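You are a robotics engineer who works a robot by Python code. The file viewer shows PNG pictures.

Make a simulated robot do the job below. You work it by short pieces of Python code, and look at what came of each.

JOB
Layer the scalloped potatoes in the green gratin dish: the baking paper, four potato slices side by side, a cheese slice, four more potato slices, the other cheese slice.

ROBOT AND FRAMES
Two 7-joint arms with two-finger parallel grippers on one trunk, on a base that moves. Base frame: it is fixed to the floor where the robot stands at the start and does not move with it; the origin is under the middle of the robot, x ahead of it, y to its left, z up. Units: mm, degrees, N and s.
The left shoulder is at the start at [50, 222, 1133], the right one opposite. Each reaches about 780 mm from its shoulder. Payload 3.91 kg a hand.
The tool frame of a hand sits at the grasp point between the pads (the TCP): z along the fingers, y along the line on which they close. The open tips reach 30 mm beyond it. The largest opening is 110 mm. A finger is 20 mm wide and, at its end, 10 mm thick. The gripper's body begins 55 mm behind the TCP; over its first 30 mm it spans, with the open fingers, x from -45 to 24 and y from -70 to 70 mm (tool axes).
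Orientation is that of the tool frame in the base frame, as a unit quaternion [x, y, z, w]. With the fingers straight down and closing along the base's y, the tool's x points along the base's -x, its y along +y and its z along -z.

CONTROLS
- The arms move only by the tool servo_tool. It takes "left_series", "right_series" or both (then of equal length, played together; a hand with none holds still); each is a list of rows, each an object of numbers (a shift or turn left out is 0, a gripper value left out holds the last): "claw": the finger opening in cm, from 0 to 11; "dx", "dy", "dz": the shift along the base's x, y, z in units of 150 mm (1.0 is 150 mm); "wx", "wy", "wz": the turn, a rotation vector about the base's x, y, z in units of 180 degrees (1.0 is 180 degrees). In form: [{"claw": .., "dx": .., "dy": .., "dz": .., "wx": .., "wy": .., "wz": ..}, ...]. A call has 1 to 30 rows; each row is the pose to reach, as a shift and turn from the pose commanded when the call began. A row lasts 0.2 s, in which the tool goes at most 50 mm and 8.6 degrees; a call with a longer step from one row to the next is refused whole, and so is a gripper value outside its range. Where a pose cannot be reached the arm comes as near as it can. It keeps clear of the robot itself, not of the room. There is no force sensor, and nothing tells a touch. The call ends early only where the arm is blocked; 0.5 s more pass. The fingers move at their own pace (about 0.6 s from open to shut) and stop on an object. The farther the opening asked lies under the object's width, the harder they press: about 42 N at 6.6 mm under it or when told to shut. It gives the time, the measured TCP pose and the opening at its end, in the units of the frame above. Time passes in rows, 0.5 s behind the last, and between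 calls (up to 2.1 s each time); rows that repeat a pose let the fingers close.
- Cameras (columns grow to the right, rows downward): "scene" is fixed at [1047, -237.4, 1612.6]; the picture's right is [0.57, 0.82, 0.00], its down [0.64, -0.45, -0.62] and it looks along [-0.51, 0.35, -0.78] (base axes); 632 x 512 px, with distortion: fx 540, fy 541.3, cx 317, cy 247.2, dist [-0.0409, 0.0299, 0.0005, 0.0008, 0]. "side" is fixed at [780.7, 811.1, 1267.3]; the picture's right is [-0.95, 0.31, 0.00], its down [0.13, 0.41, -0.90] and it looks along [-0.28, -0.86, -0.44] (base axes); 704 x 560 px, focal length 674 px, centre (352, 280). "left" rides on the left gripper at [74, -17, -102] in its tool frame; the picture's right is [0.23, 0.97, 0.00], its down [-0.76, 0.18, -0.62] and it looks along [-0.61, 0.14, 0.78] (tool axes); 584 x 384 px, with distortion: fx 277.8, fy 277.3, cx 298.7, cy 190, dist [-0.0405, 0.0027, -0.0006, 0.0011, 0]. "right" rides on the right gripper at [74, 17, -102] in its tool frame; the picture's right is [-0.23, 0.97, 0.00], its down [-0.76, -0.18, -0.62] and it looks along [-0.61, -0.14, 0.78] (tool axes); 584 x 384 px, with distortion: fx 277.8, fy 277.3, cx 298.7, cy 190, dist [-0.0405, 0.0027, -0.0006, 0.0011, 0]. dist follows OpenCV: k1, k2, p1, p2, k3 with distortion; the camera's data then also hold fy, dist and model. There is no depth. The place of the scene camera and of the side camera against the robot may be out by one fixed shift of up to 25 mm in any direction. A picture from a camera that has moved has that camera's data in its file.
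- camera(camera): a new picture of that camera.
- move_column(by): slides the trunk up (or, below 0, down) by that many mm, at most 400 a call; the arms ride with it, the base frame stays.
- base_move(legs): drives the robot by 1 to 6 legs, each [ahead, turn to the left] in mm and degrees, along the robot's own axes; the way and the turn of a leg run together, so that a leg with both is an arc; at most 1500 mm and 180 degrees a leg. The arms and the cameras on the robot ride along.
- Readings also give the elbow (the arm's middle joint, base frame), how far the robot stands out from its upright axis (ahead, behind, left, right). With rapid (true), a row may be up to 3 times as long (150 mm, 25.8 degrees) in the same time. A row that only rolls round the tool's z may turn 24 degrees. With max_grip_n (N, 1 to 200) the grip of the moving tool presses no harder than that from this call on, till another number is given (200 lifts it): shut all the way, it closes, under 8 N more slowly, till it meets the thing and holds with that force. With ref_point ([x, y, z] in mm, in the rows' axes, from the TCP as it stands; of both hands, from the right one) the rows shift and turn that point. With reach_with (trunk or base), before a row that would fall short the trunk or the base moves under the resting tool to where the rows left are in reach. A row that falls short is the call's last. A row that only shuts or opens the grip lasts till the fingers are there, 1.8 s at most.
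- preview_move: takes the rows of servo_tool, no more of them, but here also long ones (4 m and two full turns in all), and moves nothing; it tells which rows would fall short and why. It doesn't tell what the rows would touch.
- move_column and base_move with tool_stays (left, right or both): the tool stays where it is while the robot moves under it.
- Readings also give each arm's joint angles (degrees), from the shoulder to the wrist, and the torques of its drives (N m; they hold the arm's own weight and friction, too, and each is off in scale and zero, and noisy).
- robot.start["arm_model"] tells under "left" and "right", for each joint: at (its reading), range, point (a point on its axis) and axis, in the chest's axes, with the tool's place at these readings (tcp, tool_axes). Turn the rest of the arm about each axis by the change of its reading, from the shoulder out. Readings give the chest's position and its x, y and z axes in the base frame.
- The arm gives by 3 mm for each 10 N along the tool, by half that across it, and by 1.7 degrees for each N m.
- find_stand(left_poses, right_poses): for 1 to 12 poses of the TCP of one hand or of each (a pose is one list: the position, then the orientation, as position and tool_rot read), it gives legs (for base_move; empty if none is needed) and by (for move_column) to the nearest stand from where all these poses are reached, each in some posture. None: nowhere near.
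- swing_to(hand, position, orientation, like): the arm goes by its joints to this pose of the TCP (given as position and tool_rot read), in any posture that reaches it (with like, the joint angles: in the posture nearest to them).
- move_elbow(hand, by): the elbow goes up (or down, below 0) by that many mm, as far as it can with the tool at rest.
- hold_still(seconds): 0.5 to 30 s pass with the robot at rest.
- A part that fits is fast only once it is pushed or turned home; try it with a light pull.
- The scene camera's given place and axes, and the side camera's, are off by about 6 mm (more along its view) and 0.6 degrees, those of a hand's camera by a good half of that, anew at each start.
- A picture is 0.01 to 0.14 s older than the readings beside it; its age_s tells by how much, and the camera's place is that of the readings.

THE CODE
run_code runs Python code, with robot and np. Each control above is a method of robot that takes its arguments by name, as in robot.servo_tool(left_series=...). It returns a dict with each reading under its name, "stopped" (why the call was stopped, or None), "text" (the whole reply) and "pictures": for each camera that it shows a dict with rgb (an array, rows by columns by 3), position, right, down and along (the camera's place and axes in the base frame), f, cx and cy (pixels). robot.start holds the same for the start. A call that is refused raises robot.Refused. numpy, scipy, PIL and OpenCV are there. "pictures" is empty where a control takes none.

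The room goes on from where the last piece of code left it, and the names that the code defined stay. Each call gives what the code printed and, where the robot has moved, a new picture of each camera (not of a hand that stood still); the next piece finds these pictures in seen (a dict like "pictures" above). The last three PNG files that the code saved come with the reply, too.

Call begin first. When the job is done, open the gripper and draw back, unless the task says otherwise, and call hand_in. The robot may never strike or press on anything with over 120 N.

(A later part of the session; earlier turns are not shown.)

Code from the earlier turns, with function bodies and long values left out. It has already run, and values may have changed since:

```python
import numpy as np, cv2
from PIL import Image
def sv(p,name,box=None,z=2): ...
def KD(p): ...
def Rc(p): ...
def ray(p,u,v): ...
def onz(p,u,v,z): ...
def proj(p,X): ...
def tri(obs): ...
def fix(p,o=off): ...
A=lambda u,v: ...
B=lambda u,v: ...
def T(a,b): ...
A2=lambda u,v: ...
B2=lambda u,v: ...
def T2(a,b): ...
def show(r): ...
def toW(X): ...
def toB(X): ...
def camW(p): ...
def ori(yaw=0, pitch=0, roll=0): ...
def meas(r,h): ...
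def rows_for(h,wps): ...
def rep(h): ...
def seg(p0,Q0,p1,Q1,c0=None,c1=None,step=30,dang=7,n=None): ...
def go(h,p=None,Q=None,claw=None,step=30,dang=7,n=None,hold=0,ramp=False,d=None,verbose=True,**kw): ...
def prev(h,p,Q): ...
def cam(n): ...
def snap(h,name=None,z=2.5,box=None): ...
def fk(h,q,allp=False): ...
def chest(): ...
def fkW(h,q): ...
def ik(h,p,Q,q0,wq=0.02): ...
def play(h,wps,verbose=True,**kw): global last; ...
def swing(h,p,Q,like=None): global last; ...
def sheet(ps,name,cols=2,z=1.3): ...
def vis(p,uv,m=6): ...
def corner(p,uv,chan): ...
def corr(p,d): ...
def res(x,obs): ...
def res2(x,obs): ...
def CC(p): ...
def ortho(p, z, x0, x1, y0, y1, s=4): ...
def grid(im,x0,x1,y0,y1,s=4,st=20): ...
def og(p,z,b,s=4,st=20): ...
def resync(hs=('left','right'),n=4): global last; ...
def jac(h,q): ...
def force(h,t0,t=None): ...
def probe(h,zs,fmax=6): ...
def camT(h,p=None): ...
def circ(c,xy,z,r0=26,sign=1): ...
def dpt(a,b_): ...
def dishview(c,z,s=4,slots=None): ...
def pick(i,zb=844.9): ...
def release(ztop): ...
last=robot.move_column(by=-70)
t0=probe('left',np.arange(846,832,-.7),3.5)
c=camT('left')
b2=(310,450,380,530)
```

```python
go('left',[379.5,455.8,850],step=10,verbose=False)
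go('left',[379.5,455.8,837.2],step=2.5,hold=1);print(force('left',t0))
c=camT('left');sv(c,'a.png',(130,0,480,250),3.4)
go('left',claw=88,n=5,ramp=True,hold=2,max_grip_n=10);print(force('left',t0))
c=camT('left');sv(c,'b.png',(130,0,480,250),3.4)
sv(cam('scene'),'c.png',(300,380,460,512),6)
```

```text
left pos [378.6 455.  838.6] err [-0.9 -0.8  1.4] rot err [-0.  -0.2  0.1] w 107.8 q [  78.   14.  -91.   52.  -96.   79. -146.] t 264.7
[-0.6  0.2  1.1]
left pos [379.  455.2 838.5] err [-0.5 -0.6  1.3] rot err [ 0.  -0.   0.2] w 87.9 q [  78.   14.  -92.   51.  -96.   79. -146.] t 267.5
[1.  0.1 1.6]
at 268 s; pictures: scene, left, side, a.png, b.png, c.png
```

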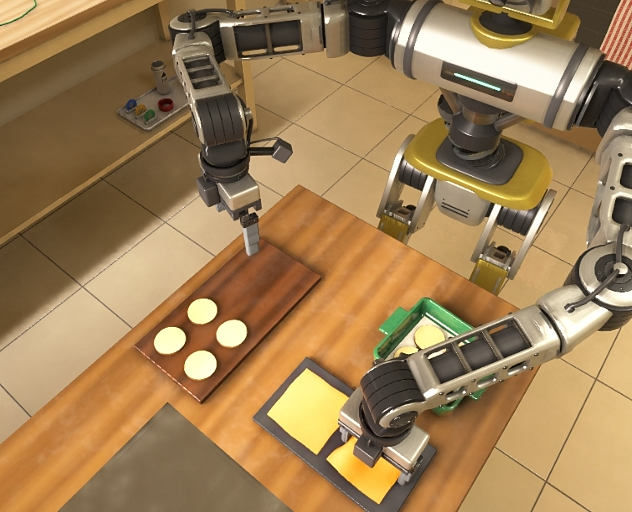

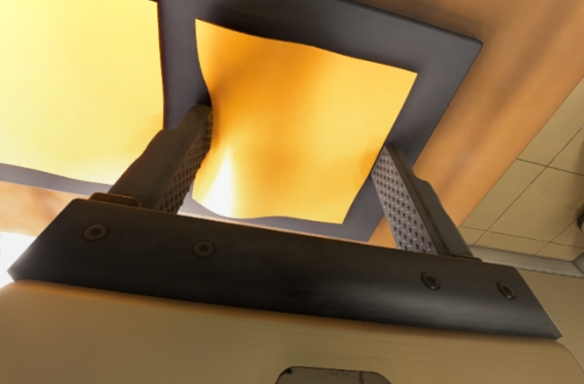

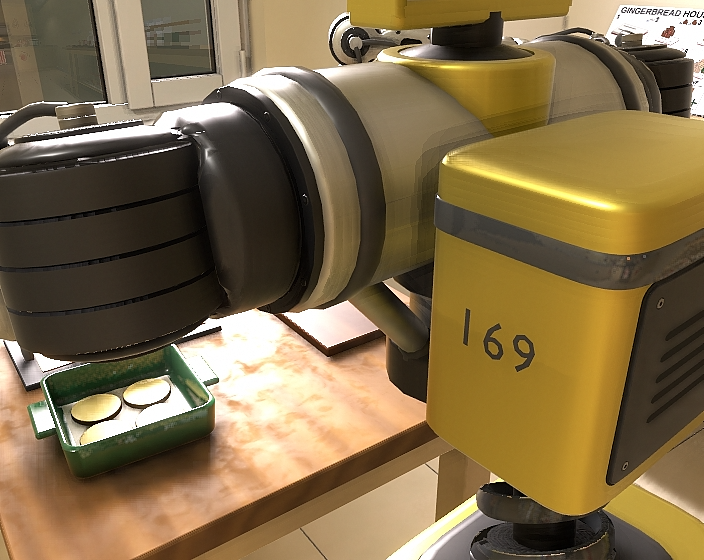

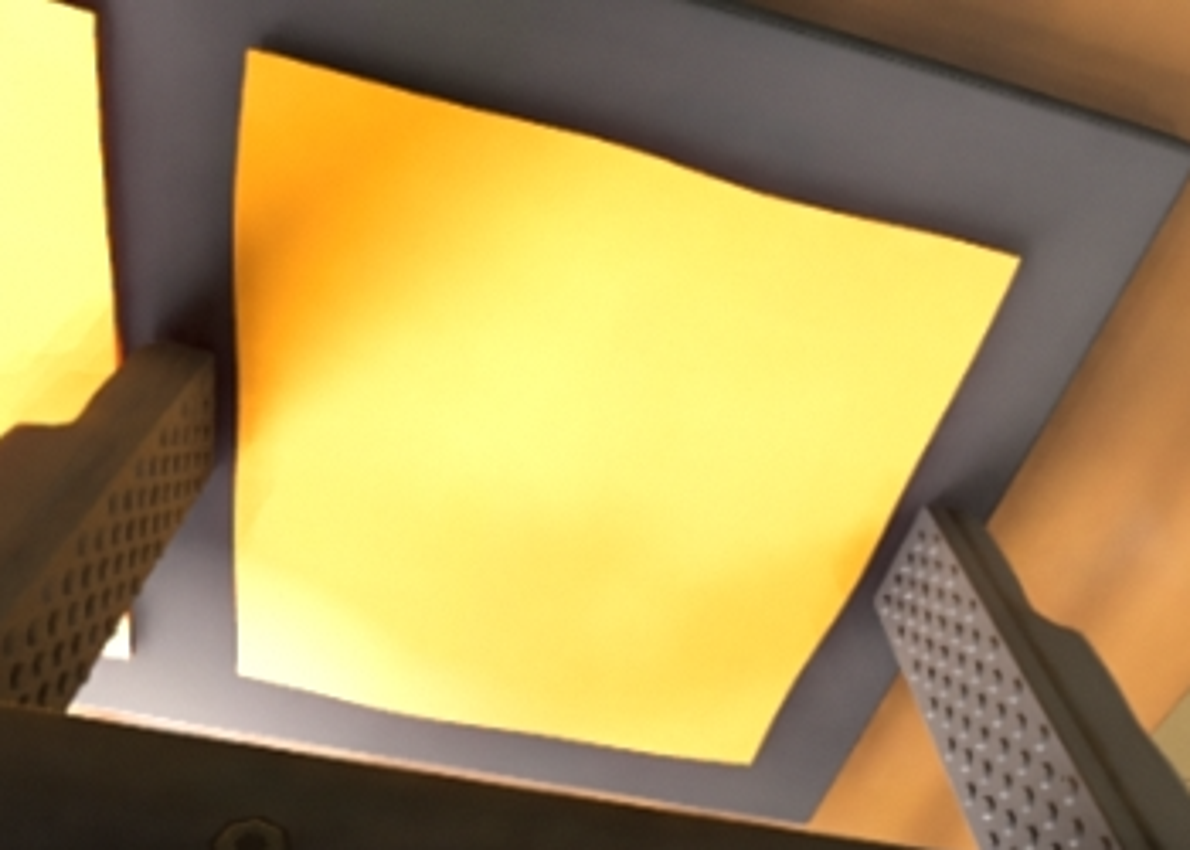

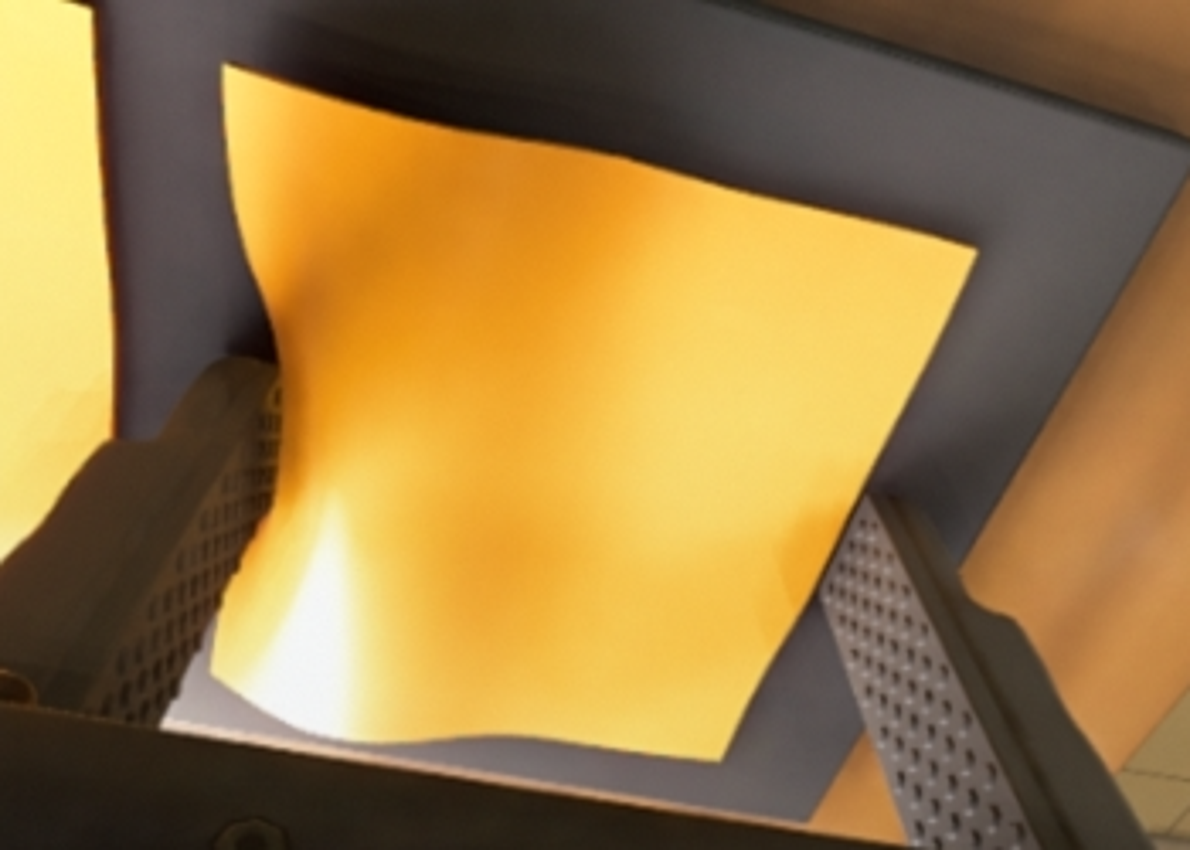

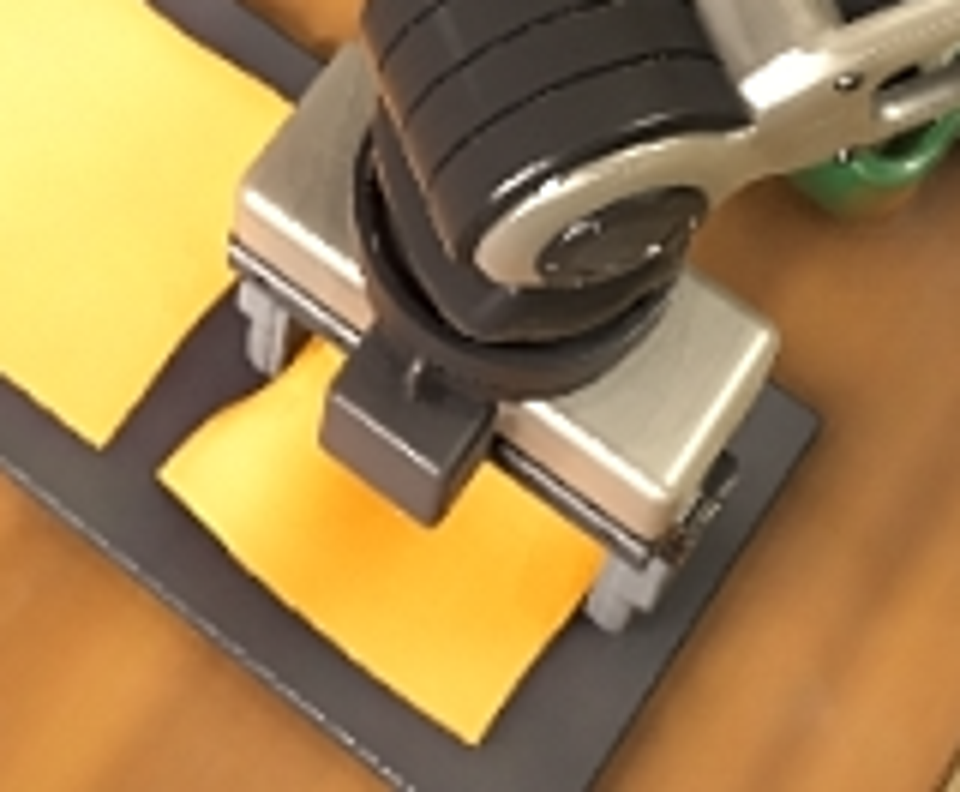

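```python
go('left',claw=70,n=5,ramp=True,hold=2);print(force('left',t0))
c=camT('left');sv(c,'b.png',(130,0,480,250),3.4)
sv(cam('scene'),'c.png',(300,380,460,512),6)
```

```text
left pos [378.7 454.8 838.6] err [-0.8 -1.   1.4] rot err [ 0. -0.  0.] w 70.0 q [  78.   14.  -92.   51.  -96.   80. -146.] t 274.3
[-0.1 -0.4 -0.2]
at 274 s; pictures: scene, left, side, b.png, c.png
```

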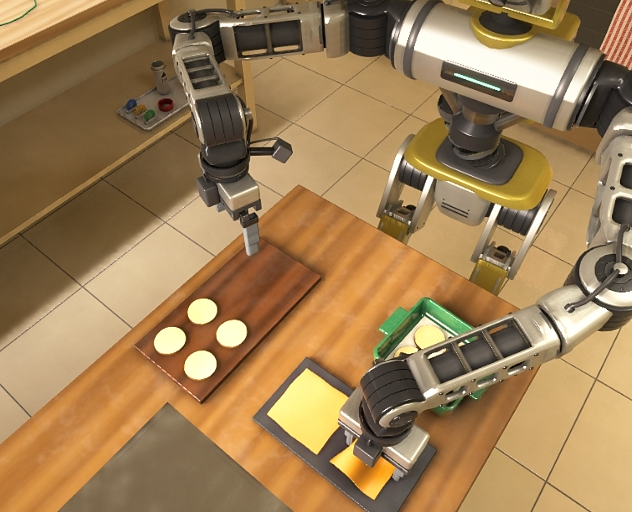

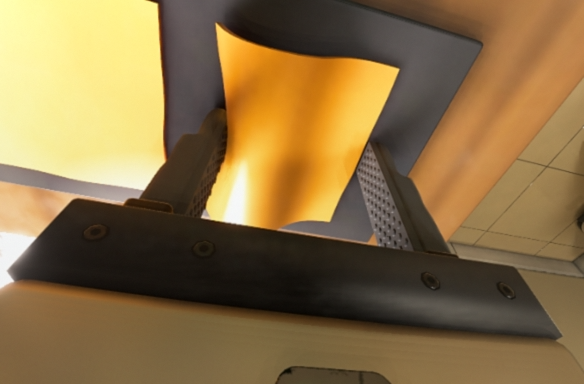

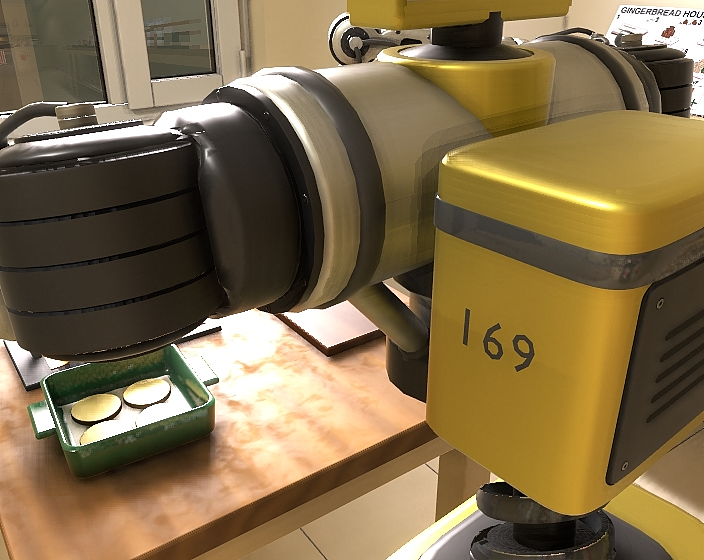

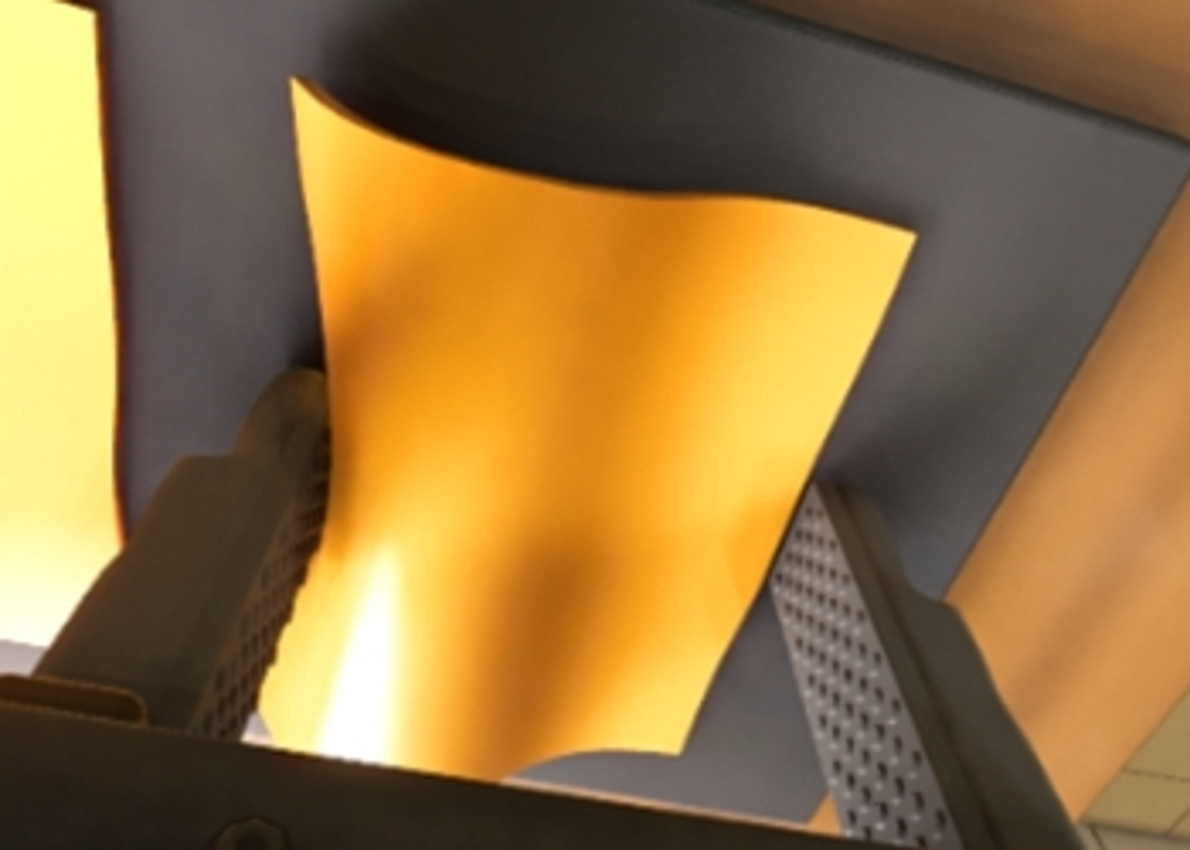

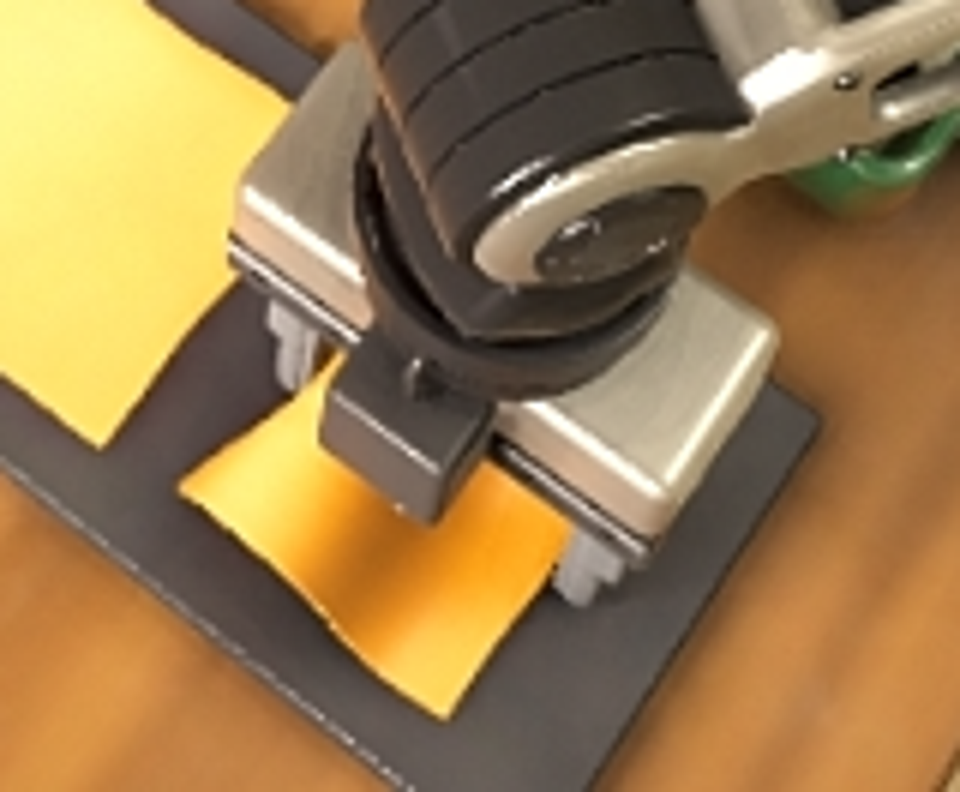

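```python
for uv in[(292,78),(340,112),(420,152),(520,178),(640,192),(780,198),(915,234)]:
    o_,d_=ray(c,130+(uv[0]+.5)/3.4-.5,(uv[1]+.5)/3.4-.5);print(o_+d_*(330-o_[0])/d_[0])
Qo=ori(50,30)
print(ik('right',np.array([265,300,900.]),Qo,last['right_joint angles']))
print(prev('right',[265,300,900],Qo))
print(toW(last['left_elbow']))
```

```text
[330.  413.6 821.9]
[330.  420.8 832.9]
[330.  429.8 841.5]
[330.  439.1 842.3]
[330.  450.9 835.8]
[330.  468.5 820.8]
[330.  485.3 820.9]
(array([  74.,   35.,  -87.,  112., -122.,   64., -144.]), 0.0, array([ 145.,  -55., 1074.]))
every row is in reach
[ 132.7  594.4 1084. ]
at 274 s; pictures: scene, side
```

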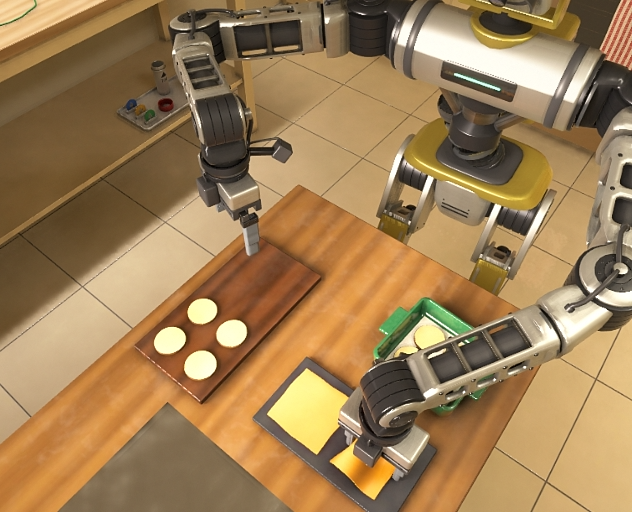

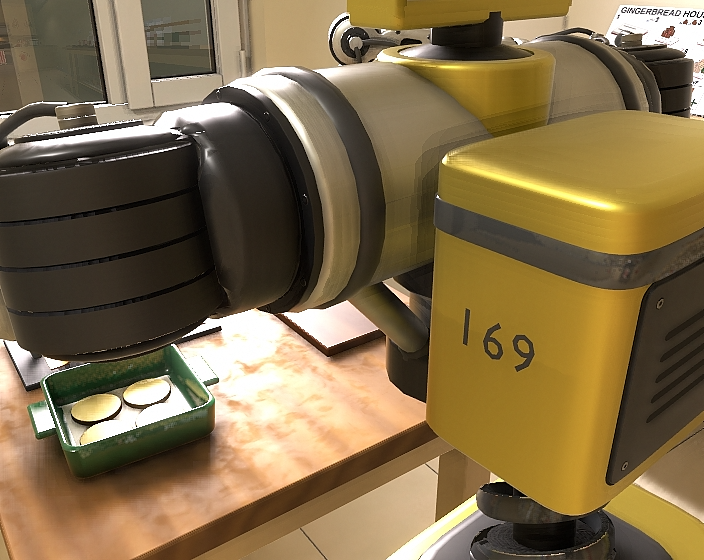

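```python
Qo=ori(45,28)
go('right',[270,240,960],Qo,claw=110,step=30)
go('right',[285,325,900],Qo,step=15)
c=camT('right');sv(c,'a.png',(170,40,470,250),4)
```

```text
right pos [271.3 241.  958. ] err [ 1.3  1.  -2. ] rot err [-0.4  0.1 -0.1] w 109.4 q [  77.   44.  -78.  117. -112.   73. -147.] t 277.0
right pos [286.8 323.1 899.9] err [ 1.8 -1.9 -0.1] rot err [-0.2  0.2 -0.3] w 109.4 q [  72.   27.  -84.  104. -122.   70. -141.] t 279.0
at 279 s; pictures: scene, right, side, a.png
```

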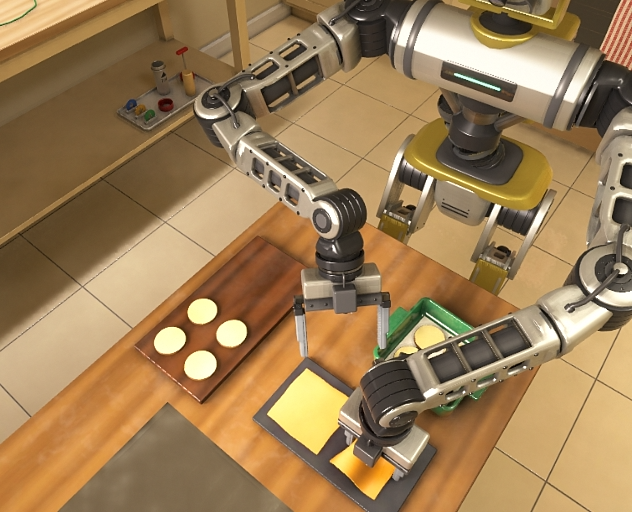

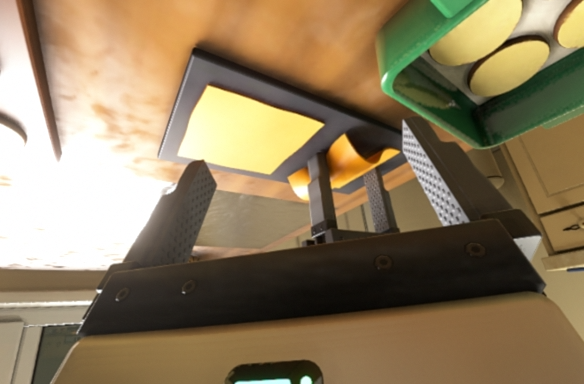

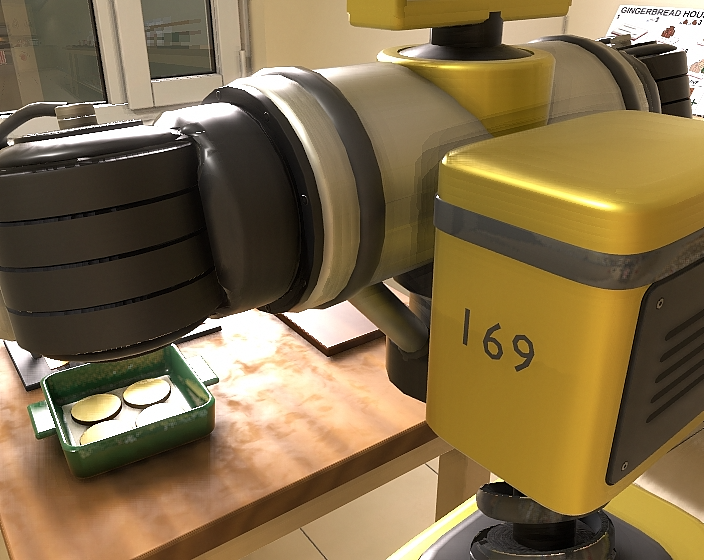

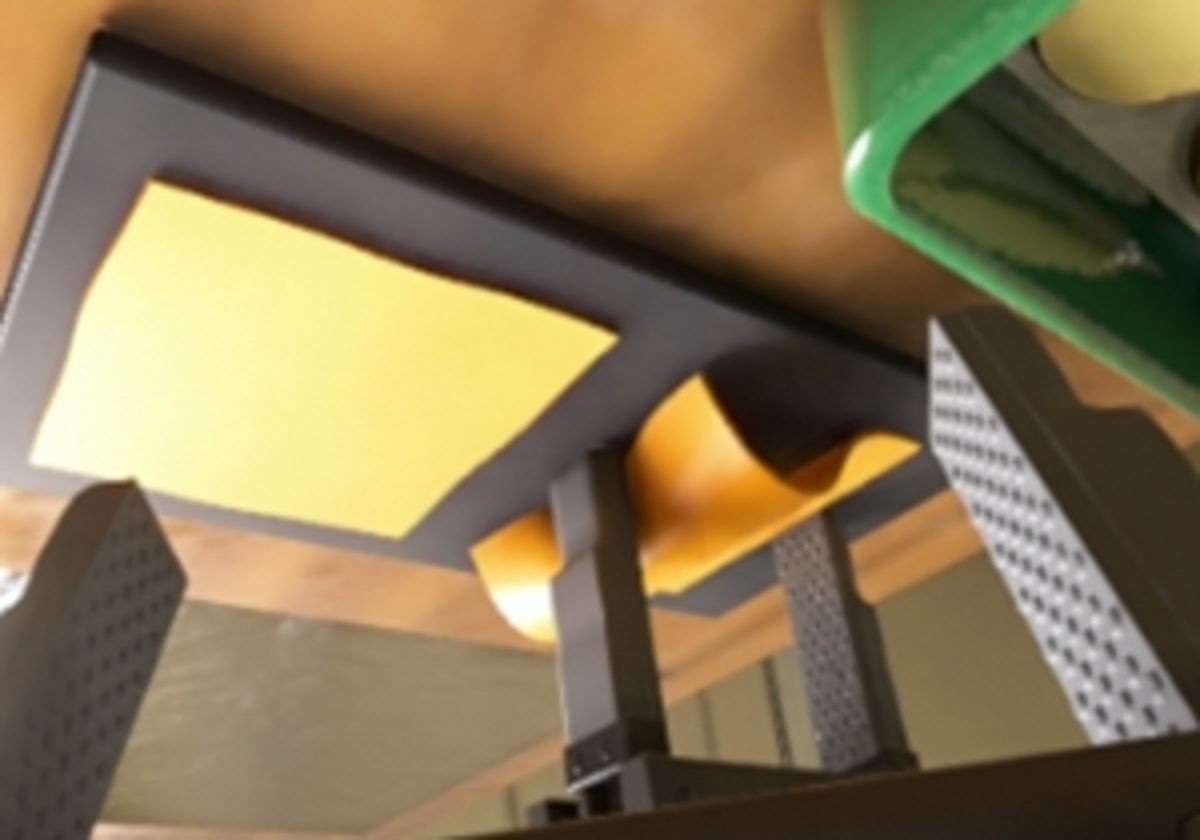

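```python
def two(box=(270,90,430,230),z=4.5):
    c=camT('right');a=np.array(Image.fromarray(c['rgb']).crop(box).resize((int((box[2]-box[0])*z),int((box[3]-box[1])*z)),Image.BICUBIC))[::-1,::-1]
    c2=camT('left');H=a.shape[0];b_=np.array(Image.fromarray(c2['rgb']).crop((160,0,440,250)).resize((int(280*H/250),H),Image.BICUBIC))[::-1,::-1]
    return np.hstack([a,b_])
ims=[]
for w in(58,46):
    go('left',claw=w,n=3,ramp=True,hold=2);ims.append(two())
Image.fromarray(np.vstack(ims)).save('a.png')
```

```text
left pos [378.9 454.9 838.6] err [-0.6 -0.9  1.4] rot err [ 0. -0.  0.] w 58.3 q [  78.   14.  -92.   51.  -96.   80. -146.] t 285.1
left pos [378.8 454.7 838.5] err [-0.7 -1.1  1.3] rot err [ 0.1 -0.1  0. ] w 45.5 q [  78.   14.  -92.   51.  -96.   79. -147.] t 287.7
at 288 s; pictures: scene, left, side, a.png
```

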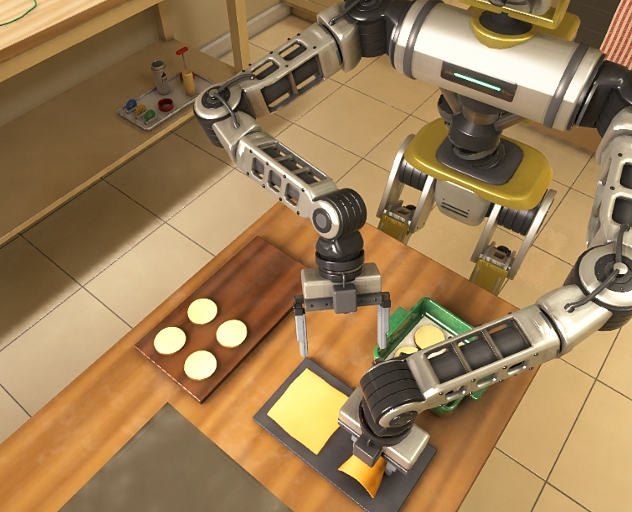

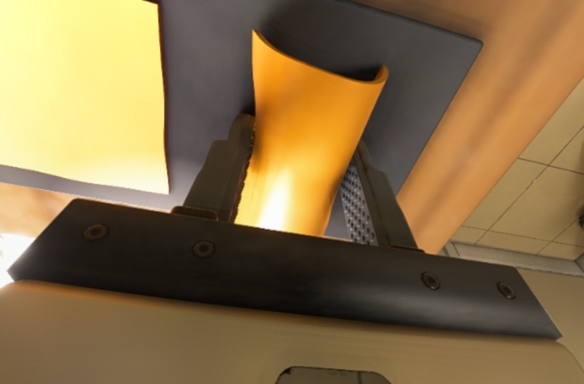

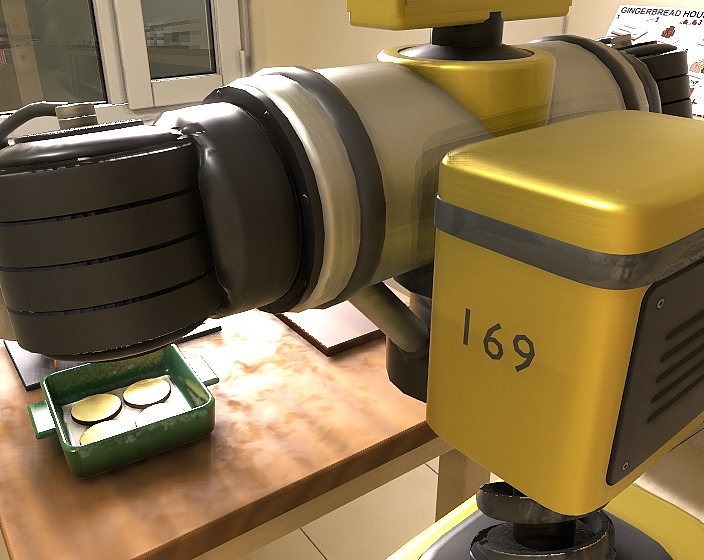

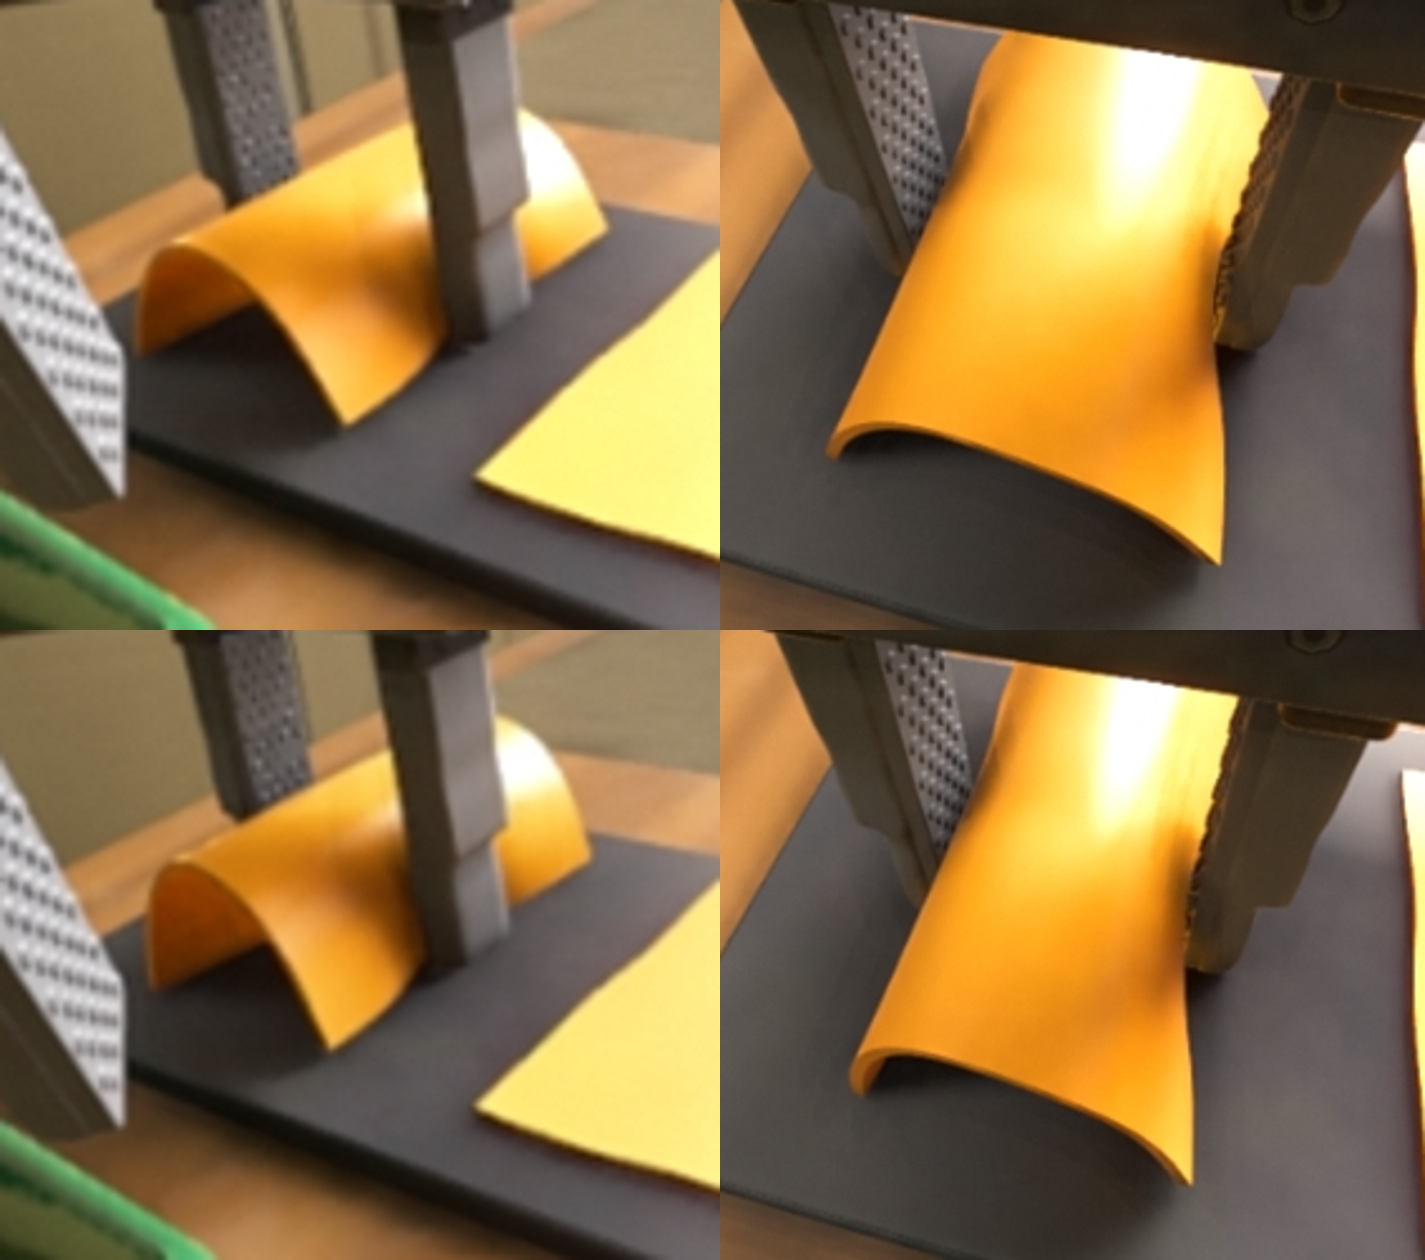

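```python
go('left',d=[0,0,11],step=1.5);ims=[two()]
last=robot.hold_still(seconds=3);ims.append(two())
Image.fromarray(np.vstack(ims)).save('a.png')
```

```text
left pos [380.4 456.5 848.8] err [0.9 0.7 0.6] rot err [ 0.1 -0.1  0. ] w 45.5 q [  79.   14.  -91.   52.  -96.   80. -146.] t 289.7
at 293 s; pictures: scene, left, side, a.png
```

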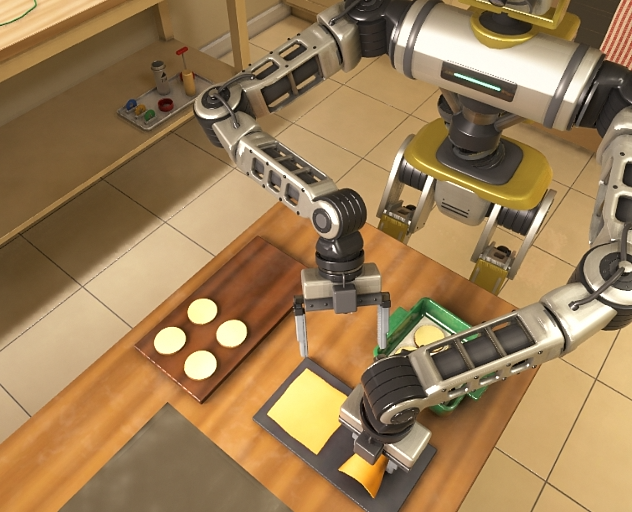

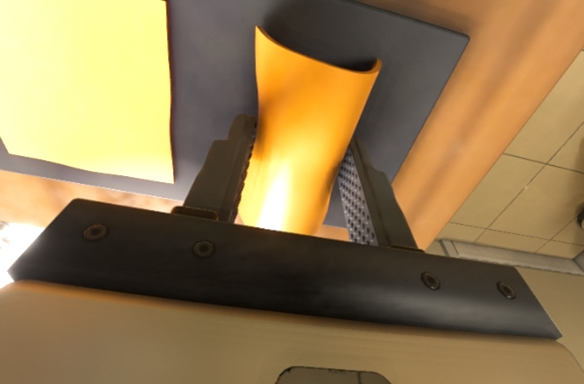

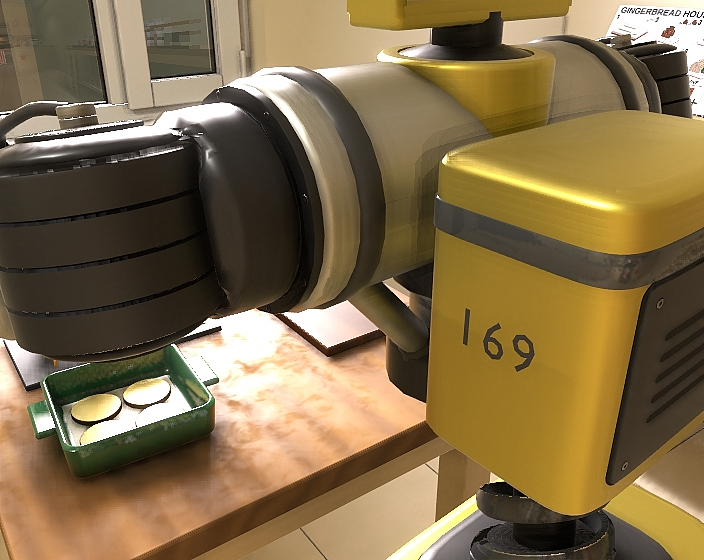

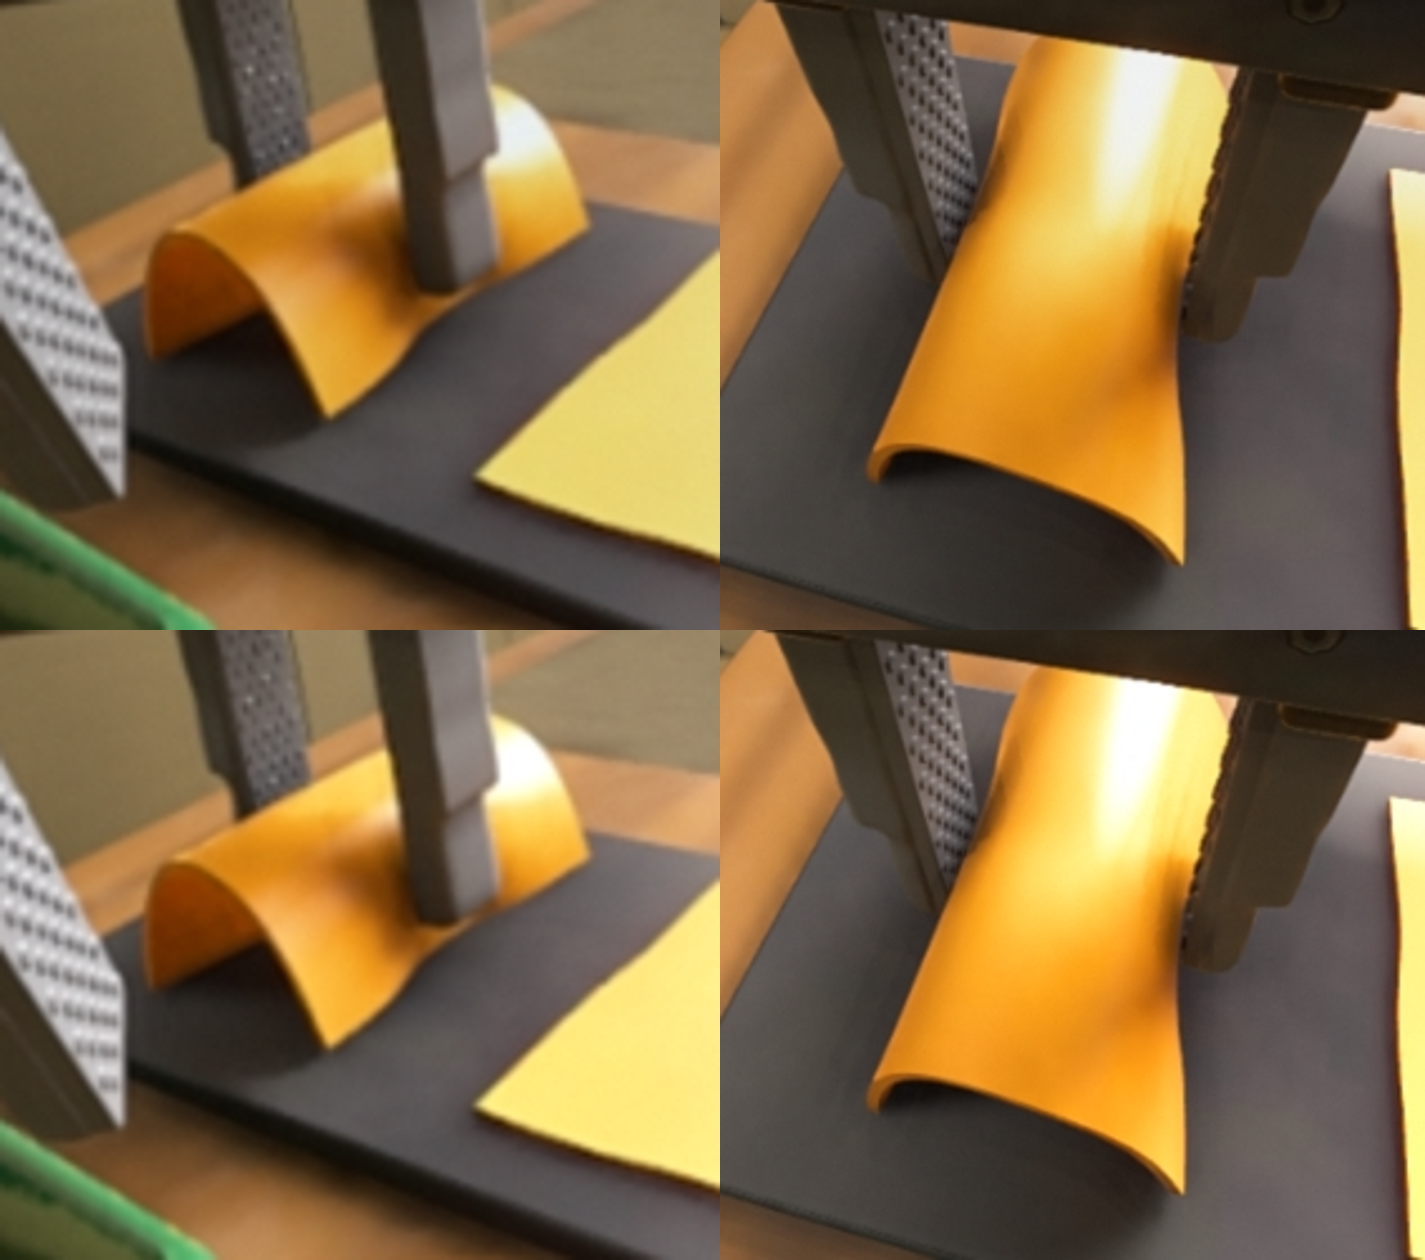

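```python
ims=[]
for w in(70,108):
    go('left',claw=w,n=5,ramp=True,hold=3);ims.append(two())
Image.fromarray(np.vstack(ims)).save('a.png')
```

```text
left pos [380.3 456.5 848.5] err [0.8 0.7 0.3] rot err [ 0.1 -0.1 -0.1] w 69.2 q [  79.   14.  -91.   52.  -96.   80. -146.] t 294.9
left pos [380.3 456.5 848.5] err [0.8 0.7 0.3] rot err [ 0.1 -0.1 -0.1] w 107.6 q [  79.   14.  -91.   52.  -96.   80. -146.] t 297.7
at 298 s; pictures: scene, left, side, a.png
```

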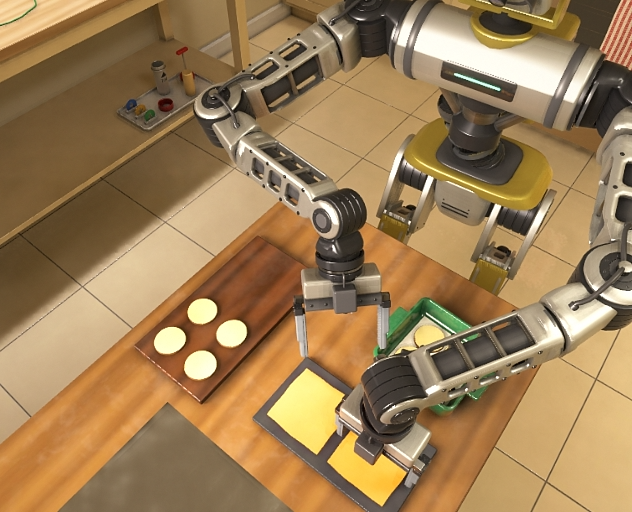

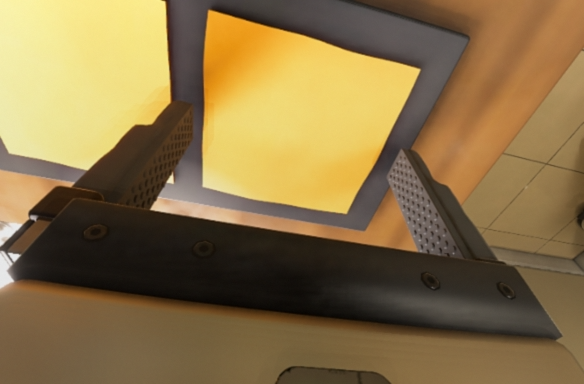

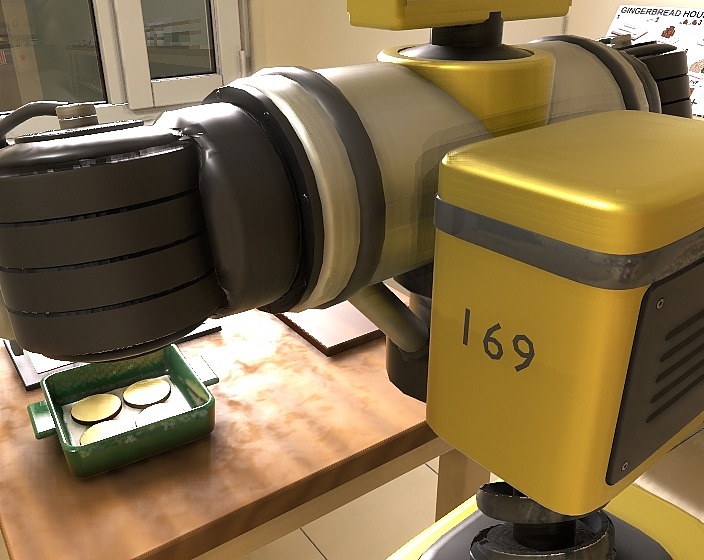

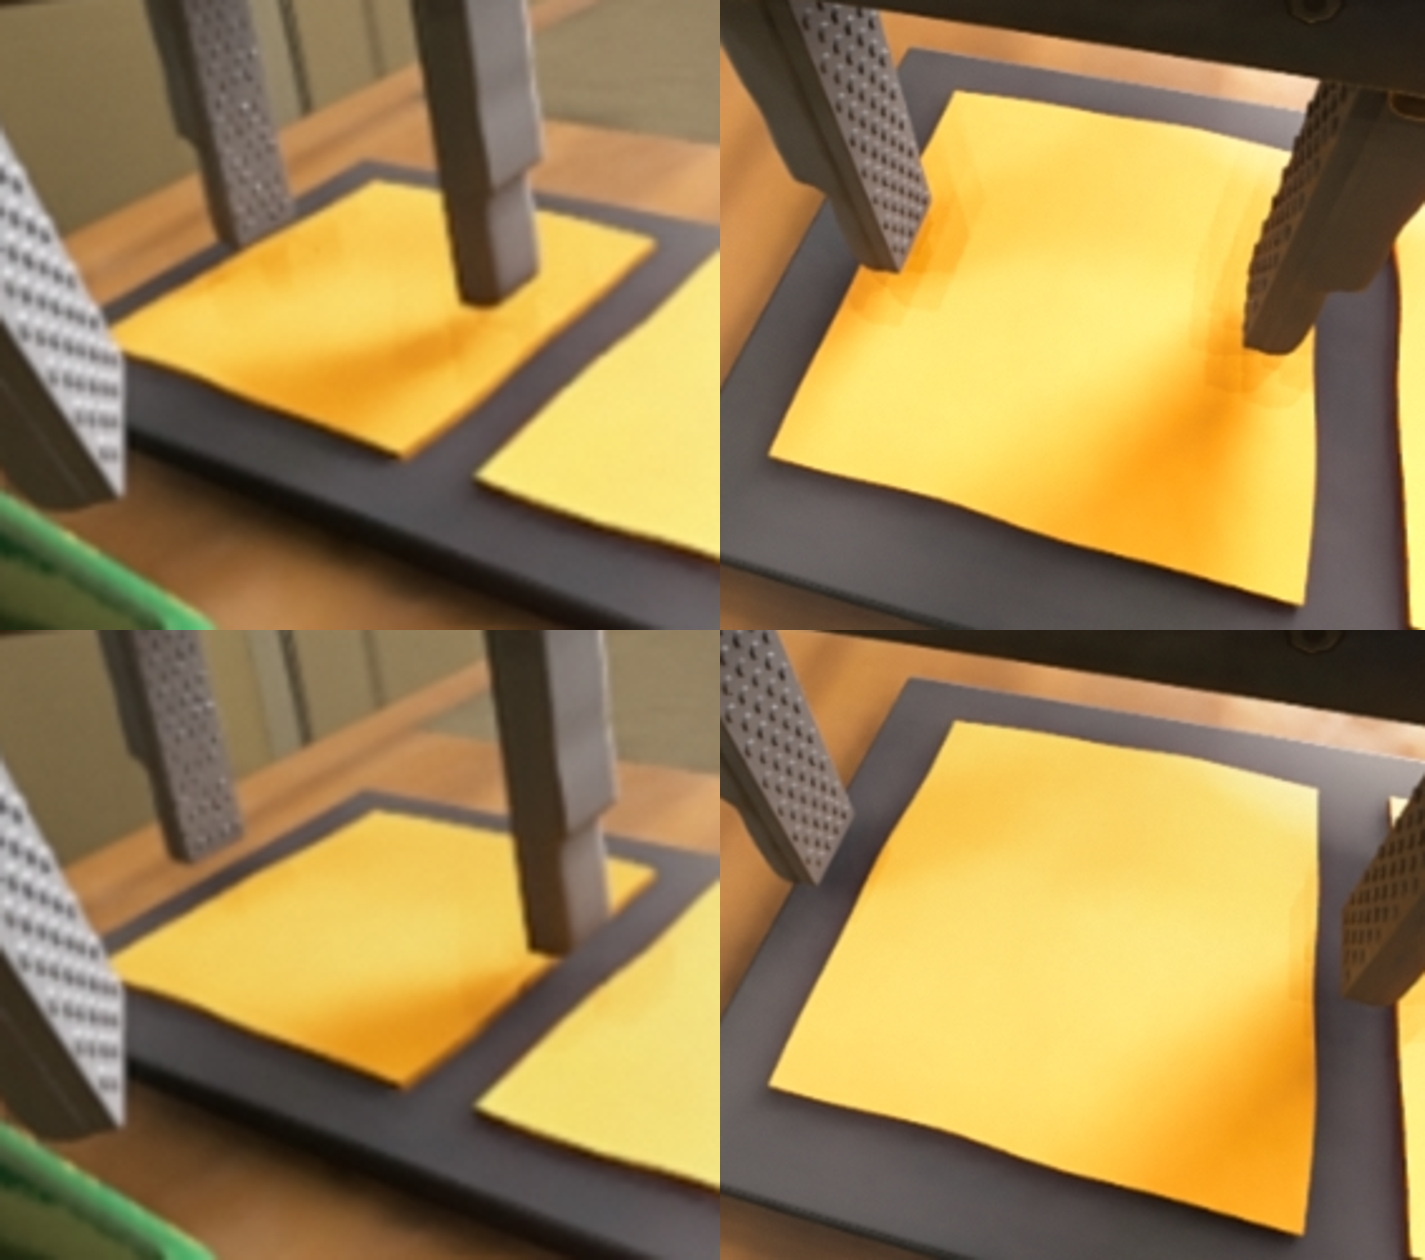

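```python
def cheese_fit(c,xy,z):
    s=4;R_=62;bx=(xy[0]-R_,xy[0]+R_,xy[1]-R_,xy[1]+R_);im=ortho(c,z,*bx,s)
    m=((im[...,0]>190)).astype(np.uint8);m=cv2.morphologyEx(m,cv2.MORPH_OPEN,np.ones((5,5),np.uint8))
    n,lab=cv2.connectedComponents(m);m=(lab==lab[R_*s,R_*s]);rr,cc=np.nonzero(m)
    X=bx[1]-(rr+.5)/s;Y=bx[3]-(cc+.5)/s;mid=abs(X-X.mean())<10
    print('cheese centre',round(X.mean(),1),round(Y.mean(),1),'area',m.sum()/s/s,'Y at mid',Y[mid].min(),Y[mid].max(),'X',X.min(),X.max())
    return np.array([X.mean(),(Y[mid].min()+Y[mid].max())/2]),grid(im,*bx,s,10)
go('left',[372,456,885],step=12,hold=1)
c=camT('left');cc_,im=cheese_fit(c,(380,455),809.7);Image.fromarray(im).save('a.png')
```

```text
left pos [371.5 456.3 884.5] err [-0.5  0.3 -0.5] rot err [ 0.1 -0.1 -0.1] w 107.6 q [  83.   17.  -90.   59.  -95.   84. -143.] t 298.9
cheese centre 378.9 453.3 area 9699.5625 Y at mid 404.125 503.375 X 328.875 429.375
at 299 s; pictures: scene, left, side, a.png
```

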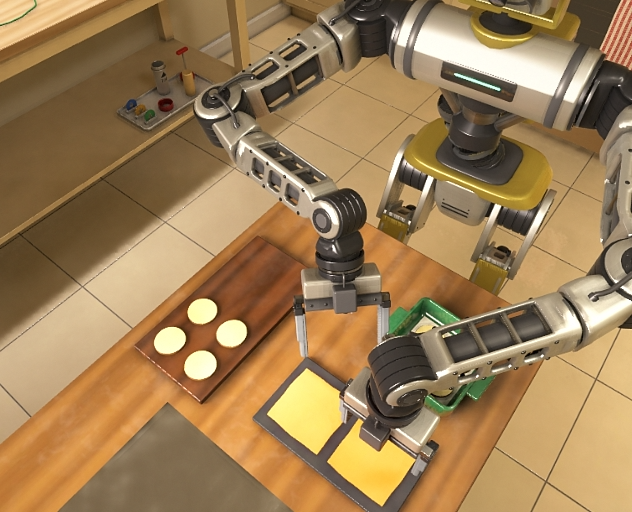

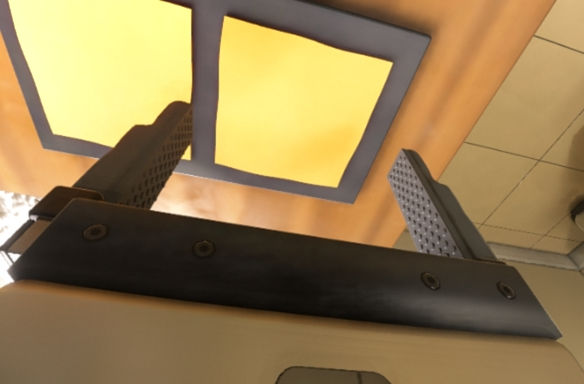

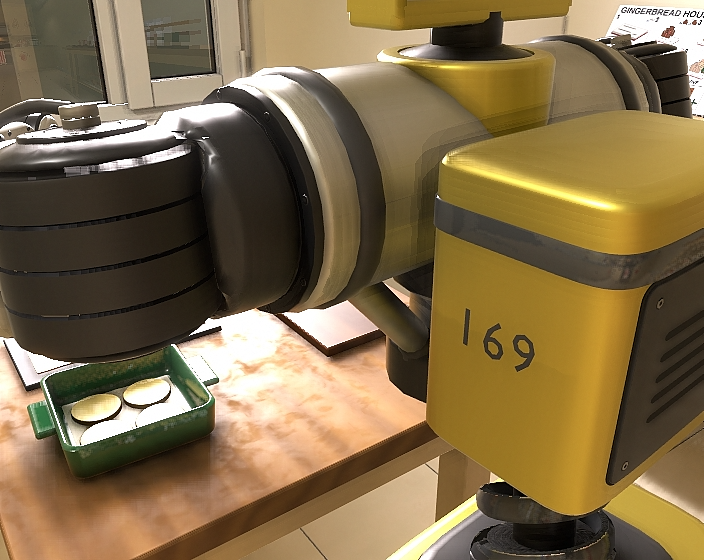

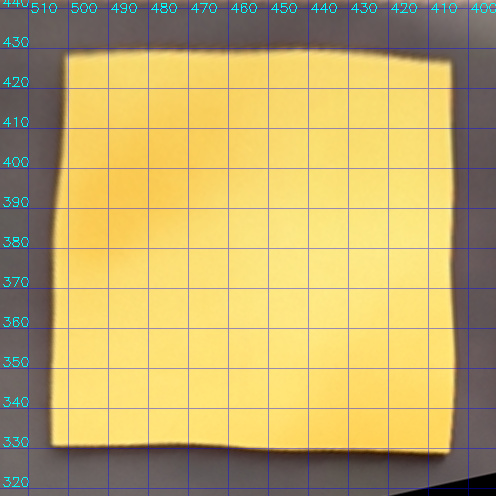

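```python
go('left',[379.3,454.7,850],step=10,verbose=False)
go('left',[379.3,454.7,837.3],step=2.5,hold=1)
go('left',claw=44,n=16,ramp=True,hold=2);ims=[two()]
go('left',d=[0,0,7],step=2.5,verbose=False)
go('left',claw=20,n=6,ramp=True,hold=2);ims.append(two())
Image.fromarray(np.vstack(ims)).save('a.png')
```

```text
left pos [379.4 454.7 838. ] err [0.1 0.  0.7] rot err [ 0.1 -0.1  0. ] w 107.6 q [  78.   14.  -92.   51.  -96.   80. -147.] t 301.5
left pos [378.9 454.7 837.9] err [-0.4 -0.   0.6] rot err [ 0.1 -0.1 -0.1] w 41.8 q [  78.   14.  -92.   51.  -96.   80. -146.] t 319.4
left pos [379.1 454.  844.9] err [-0.2 -0.7  0.6] rot err [-0.  -0.  -0.1] w 20.4 q [  79.   14.  -91.   52.  -96.   80. -146.] t 328.5
at 329 s; pictures: scene, left, side, a.png
```

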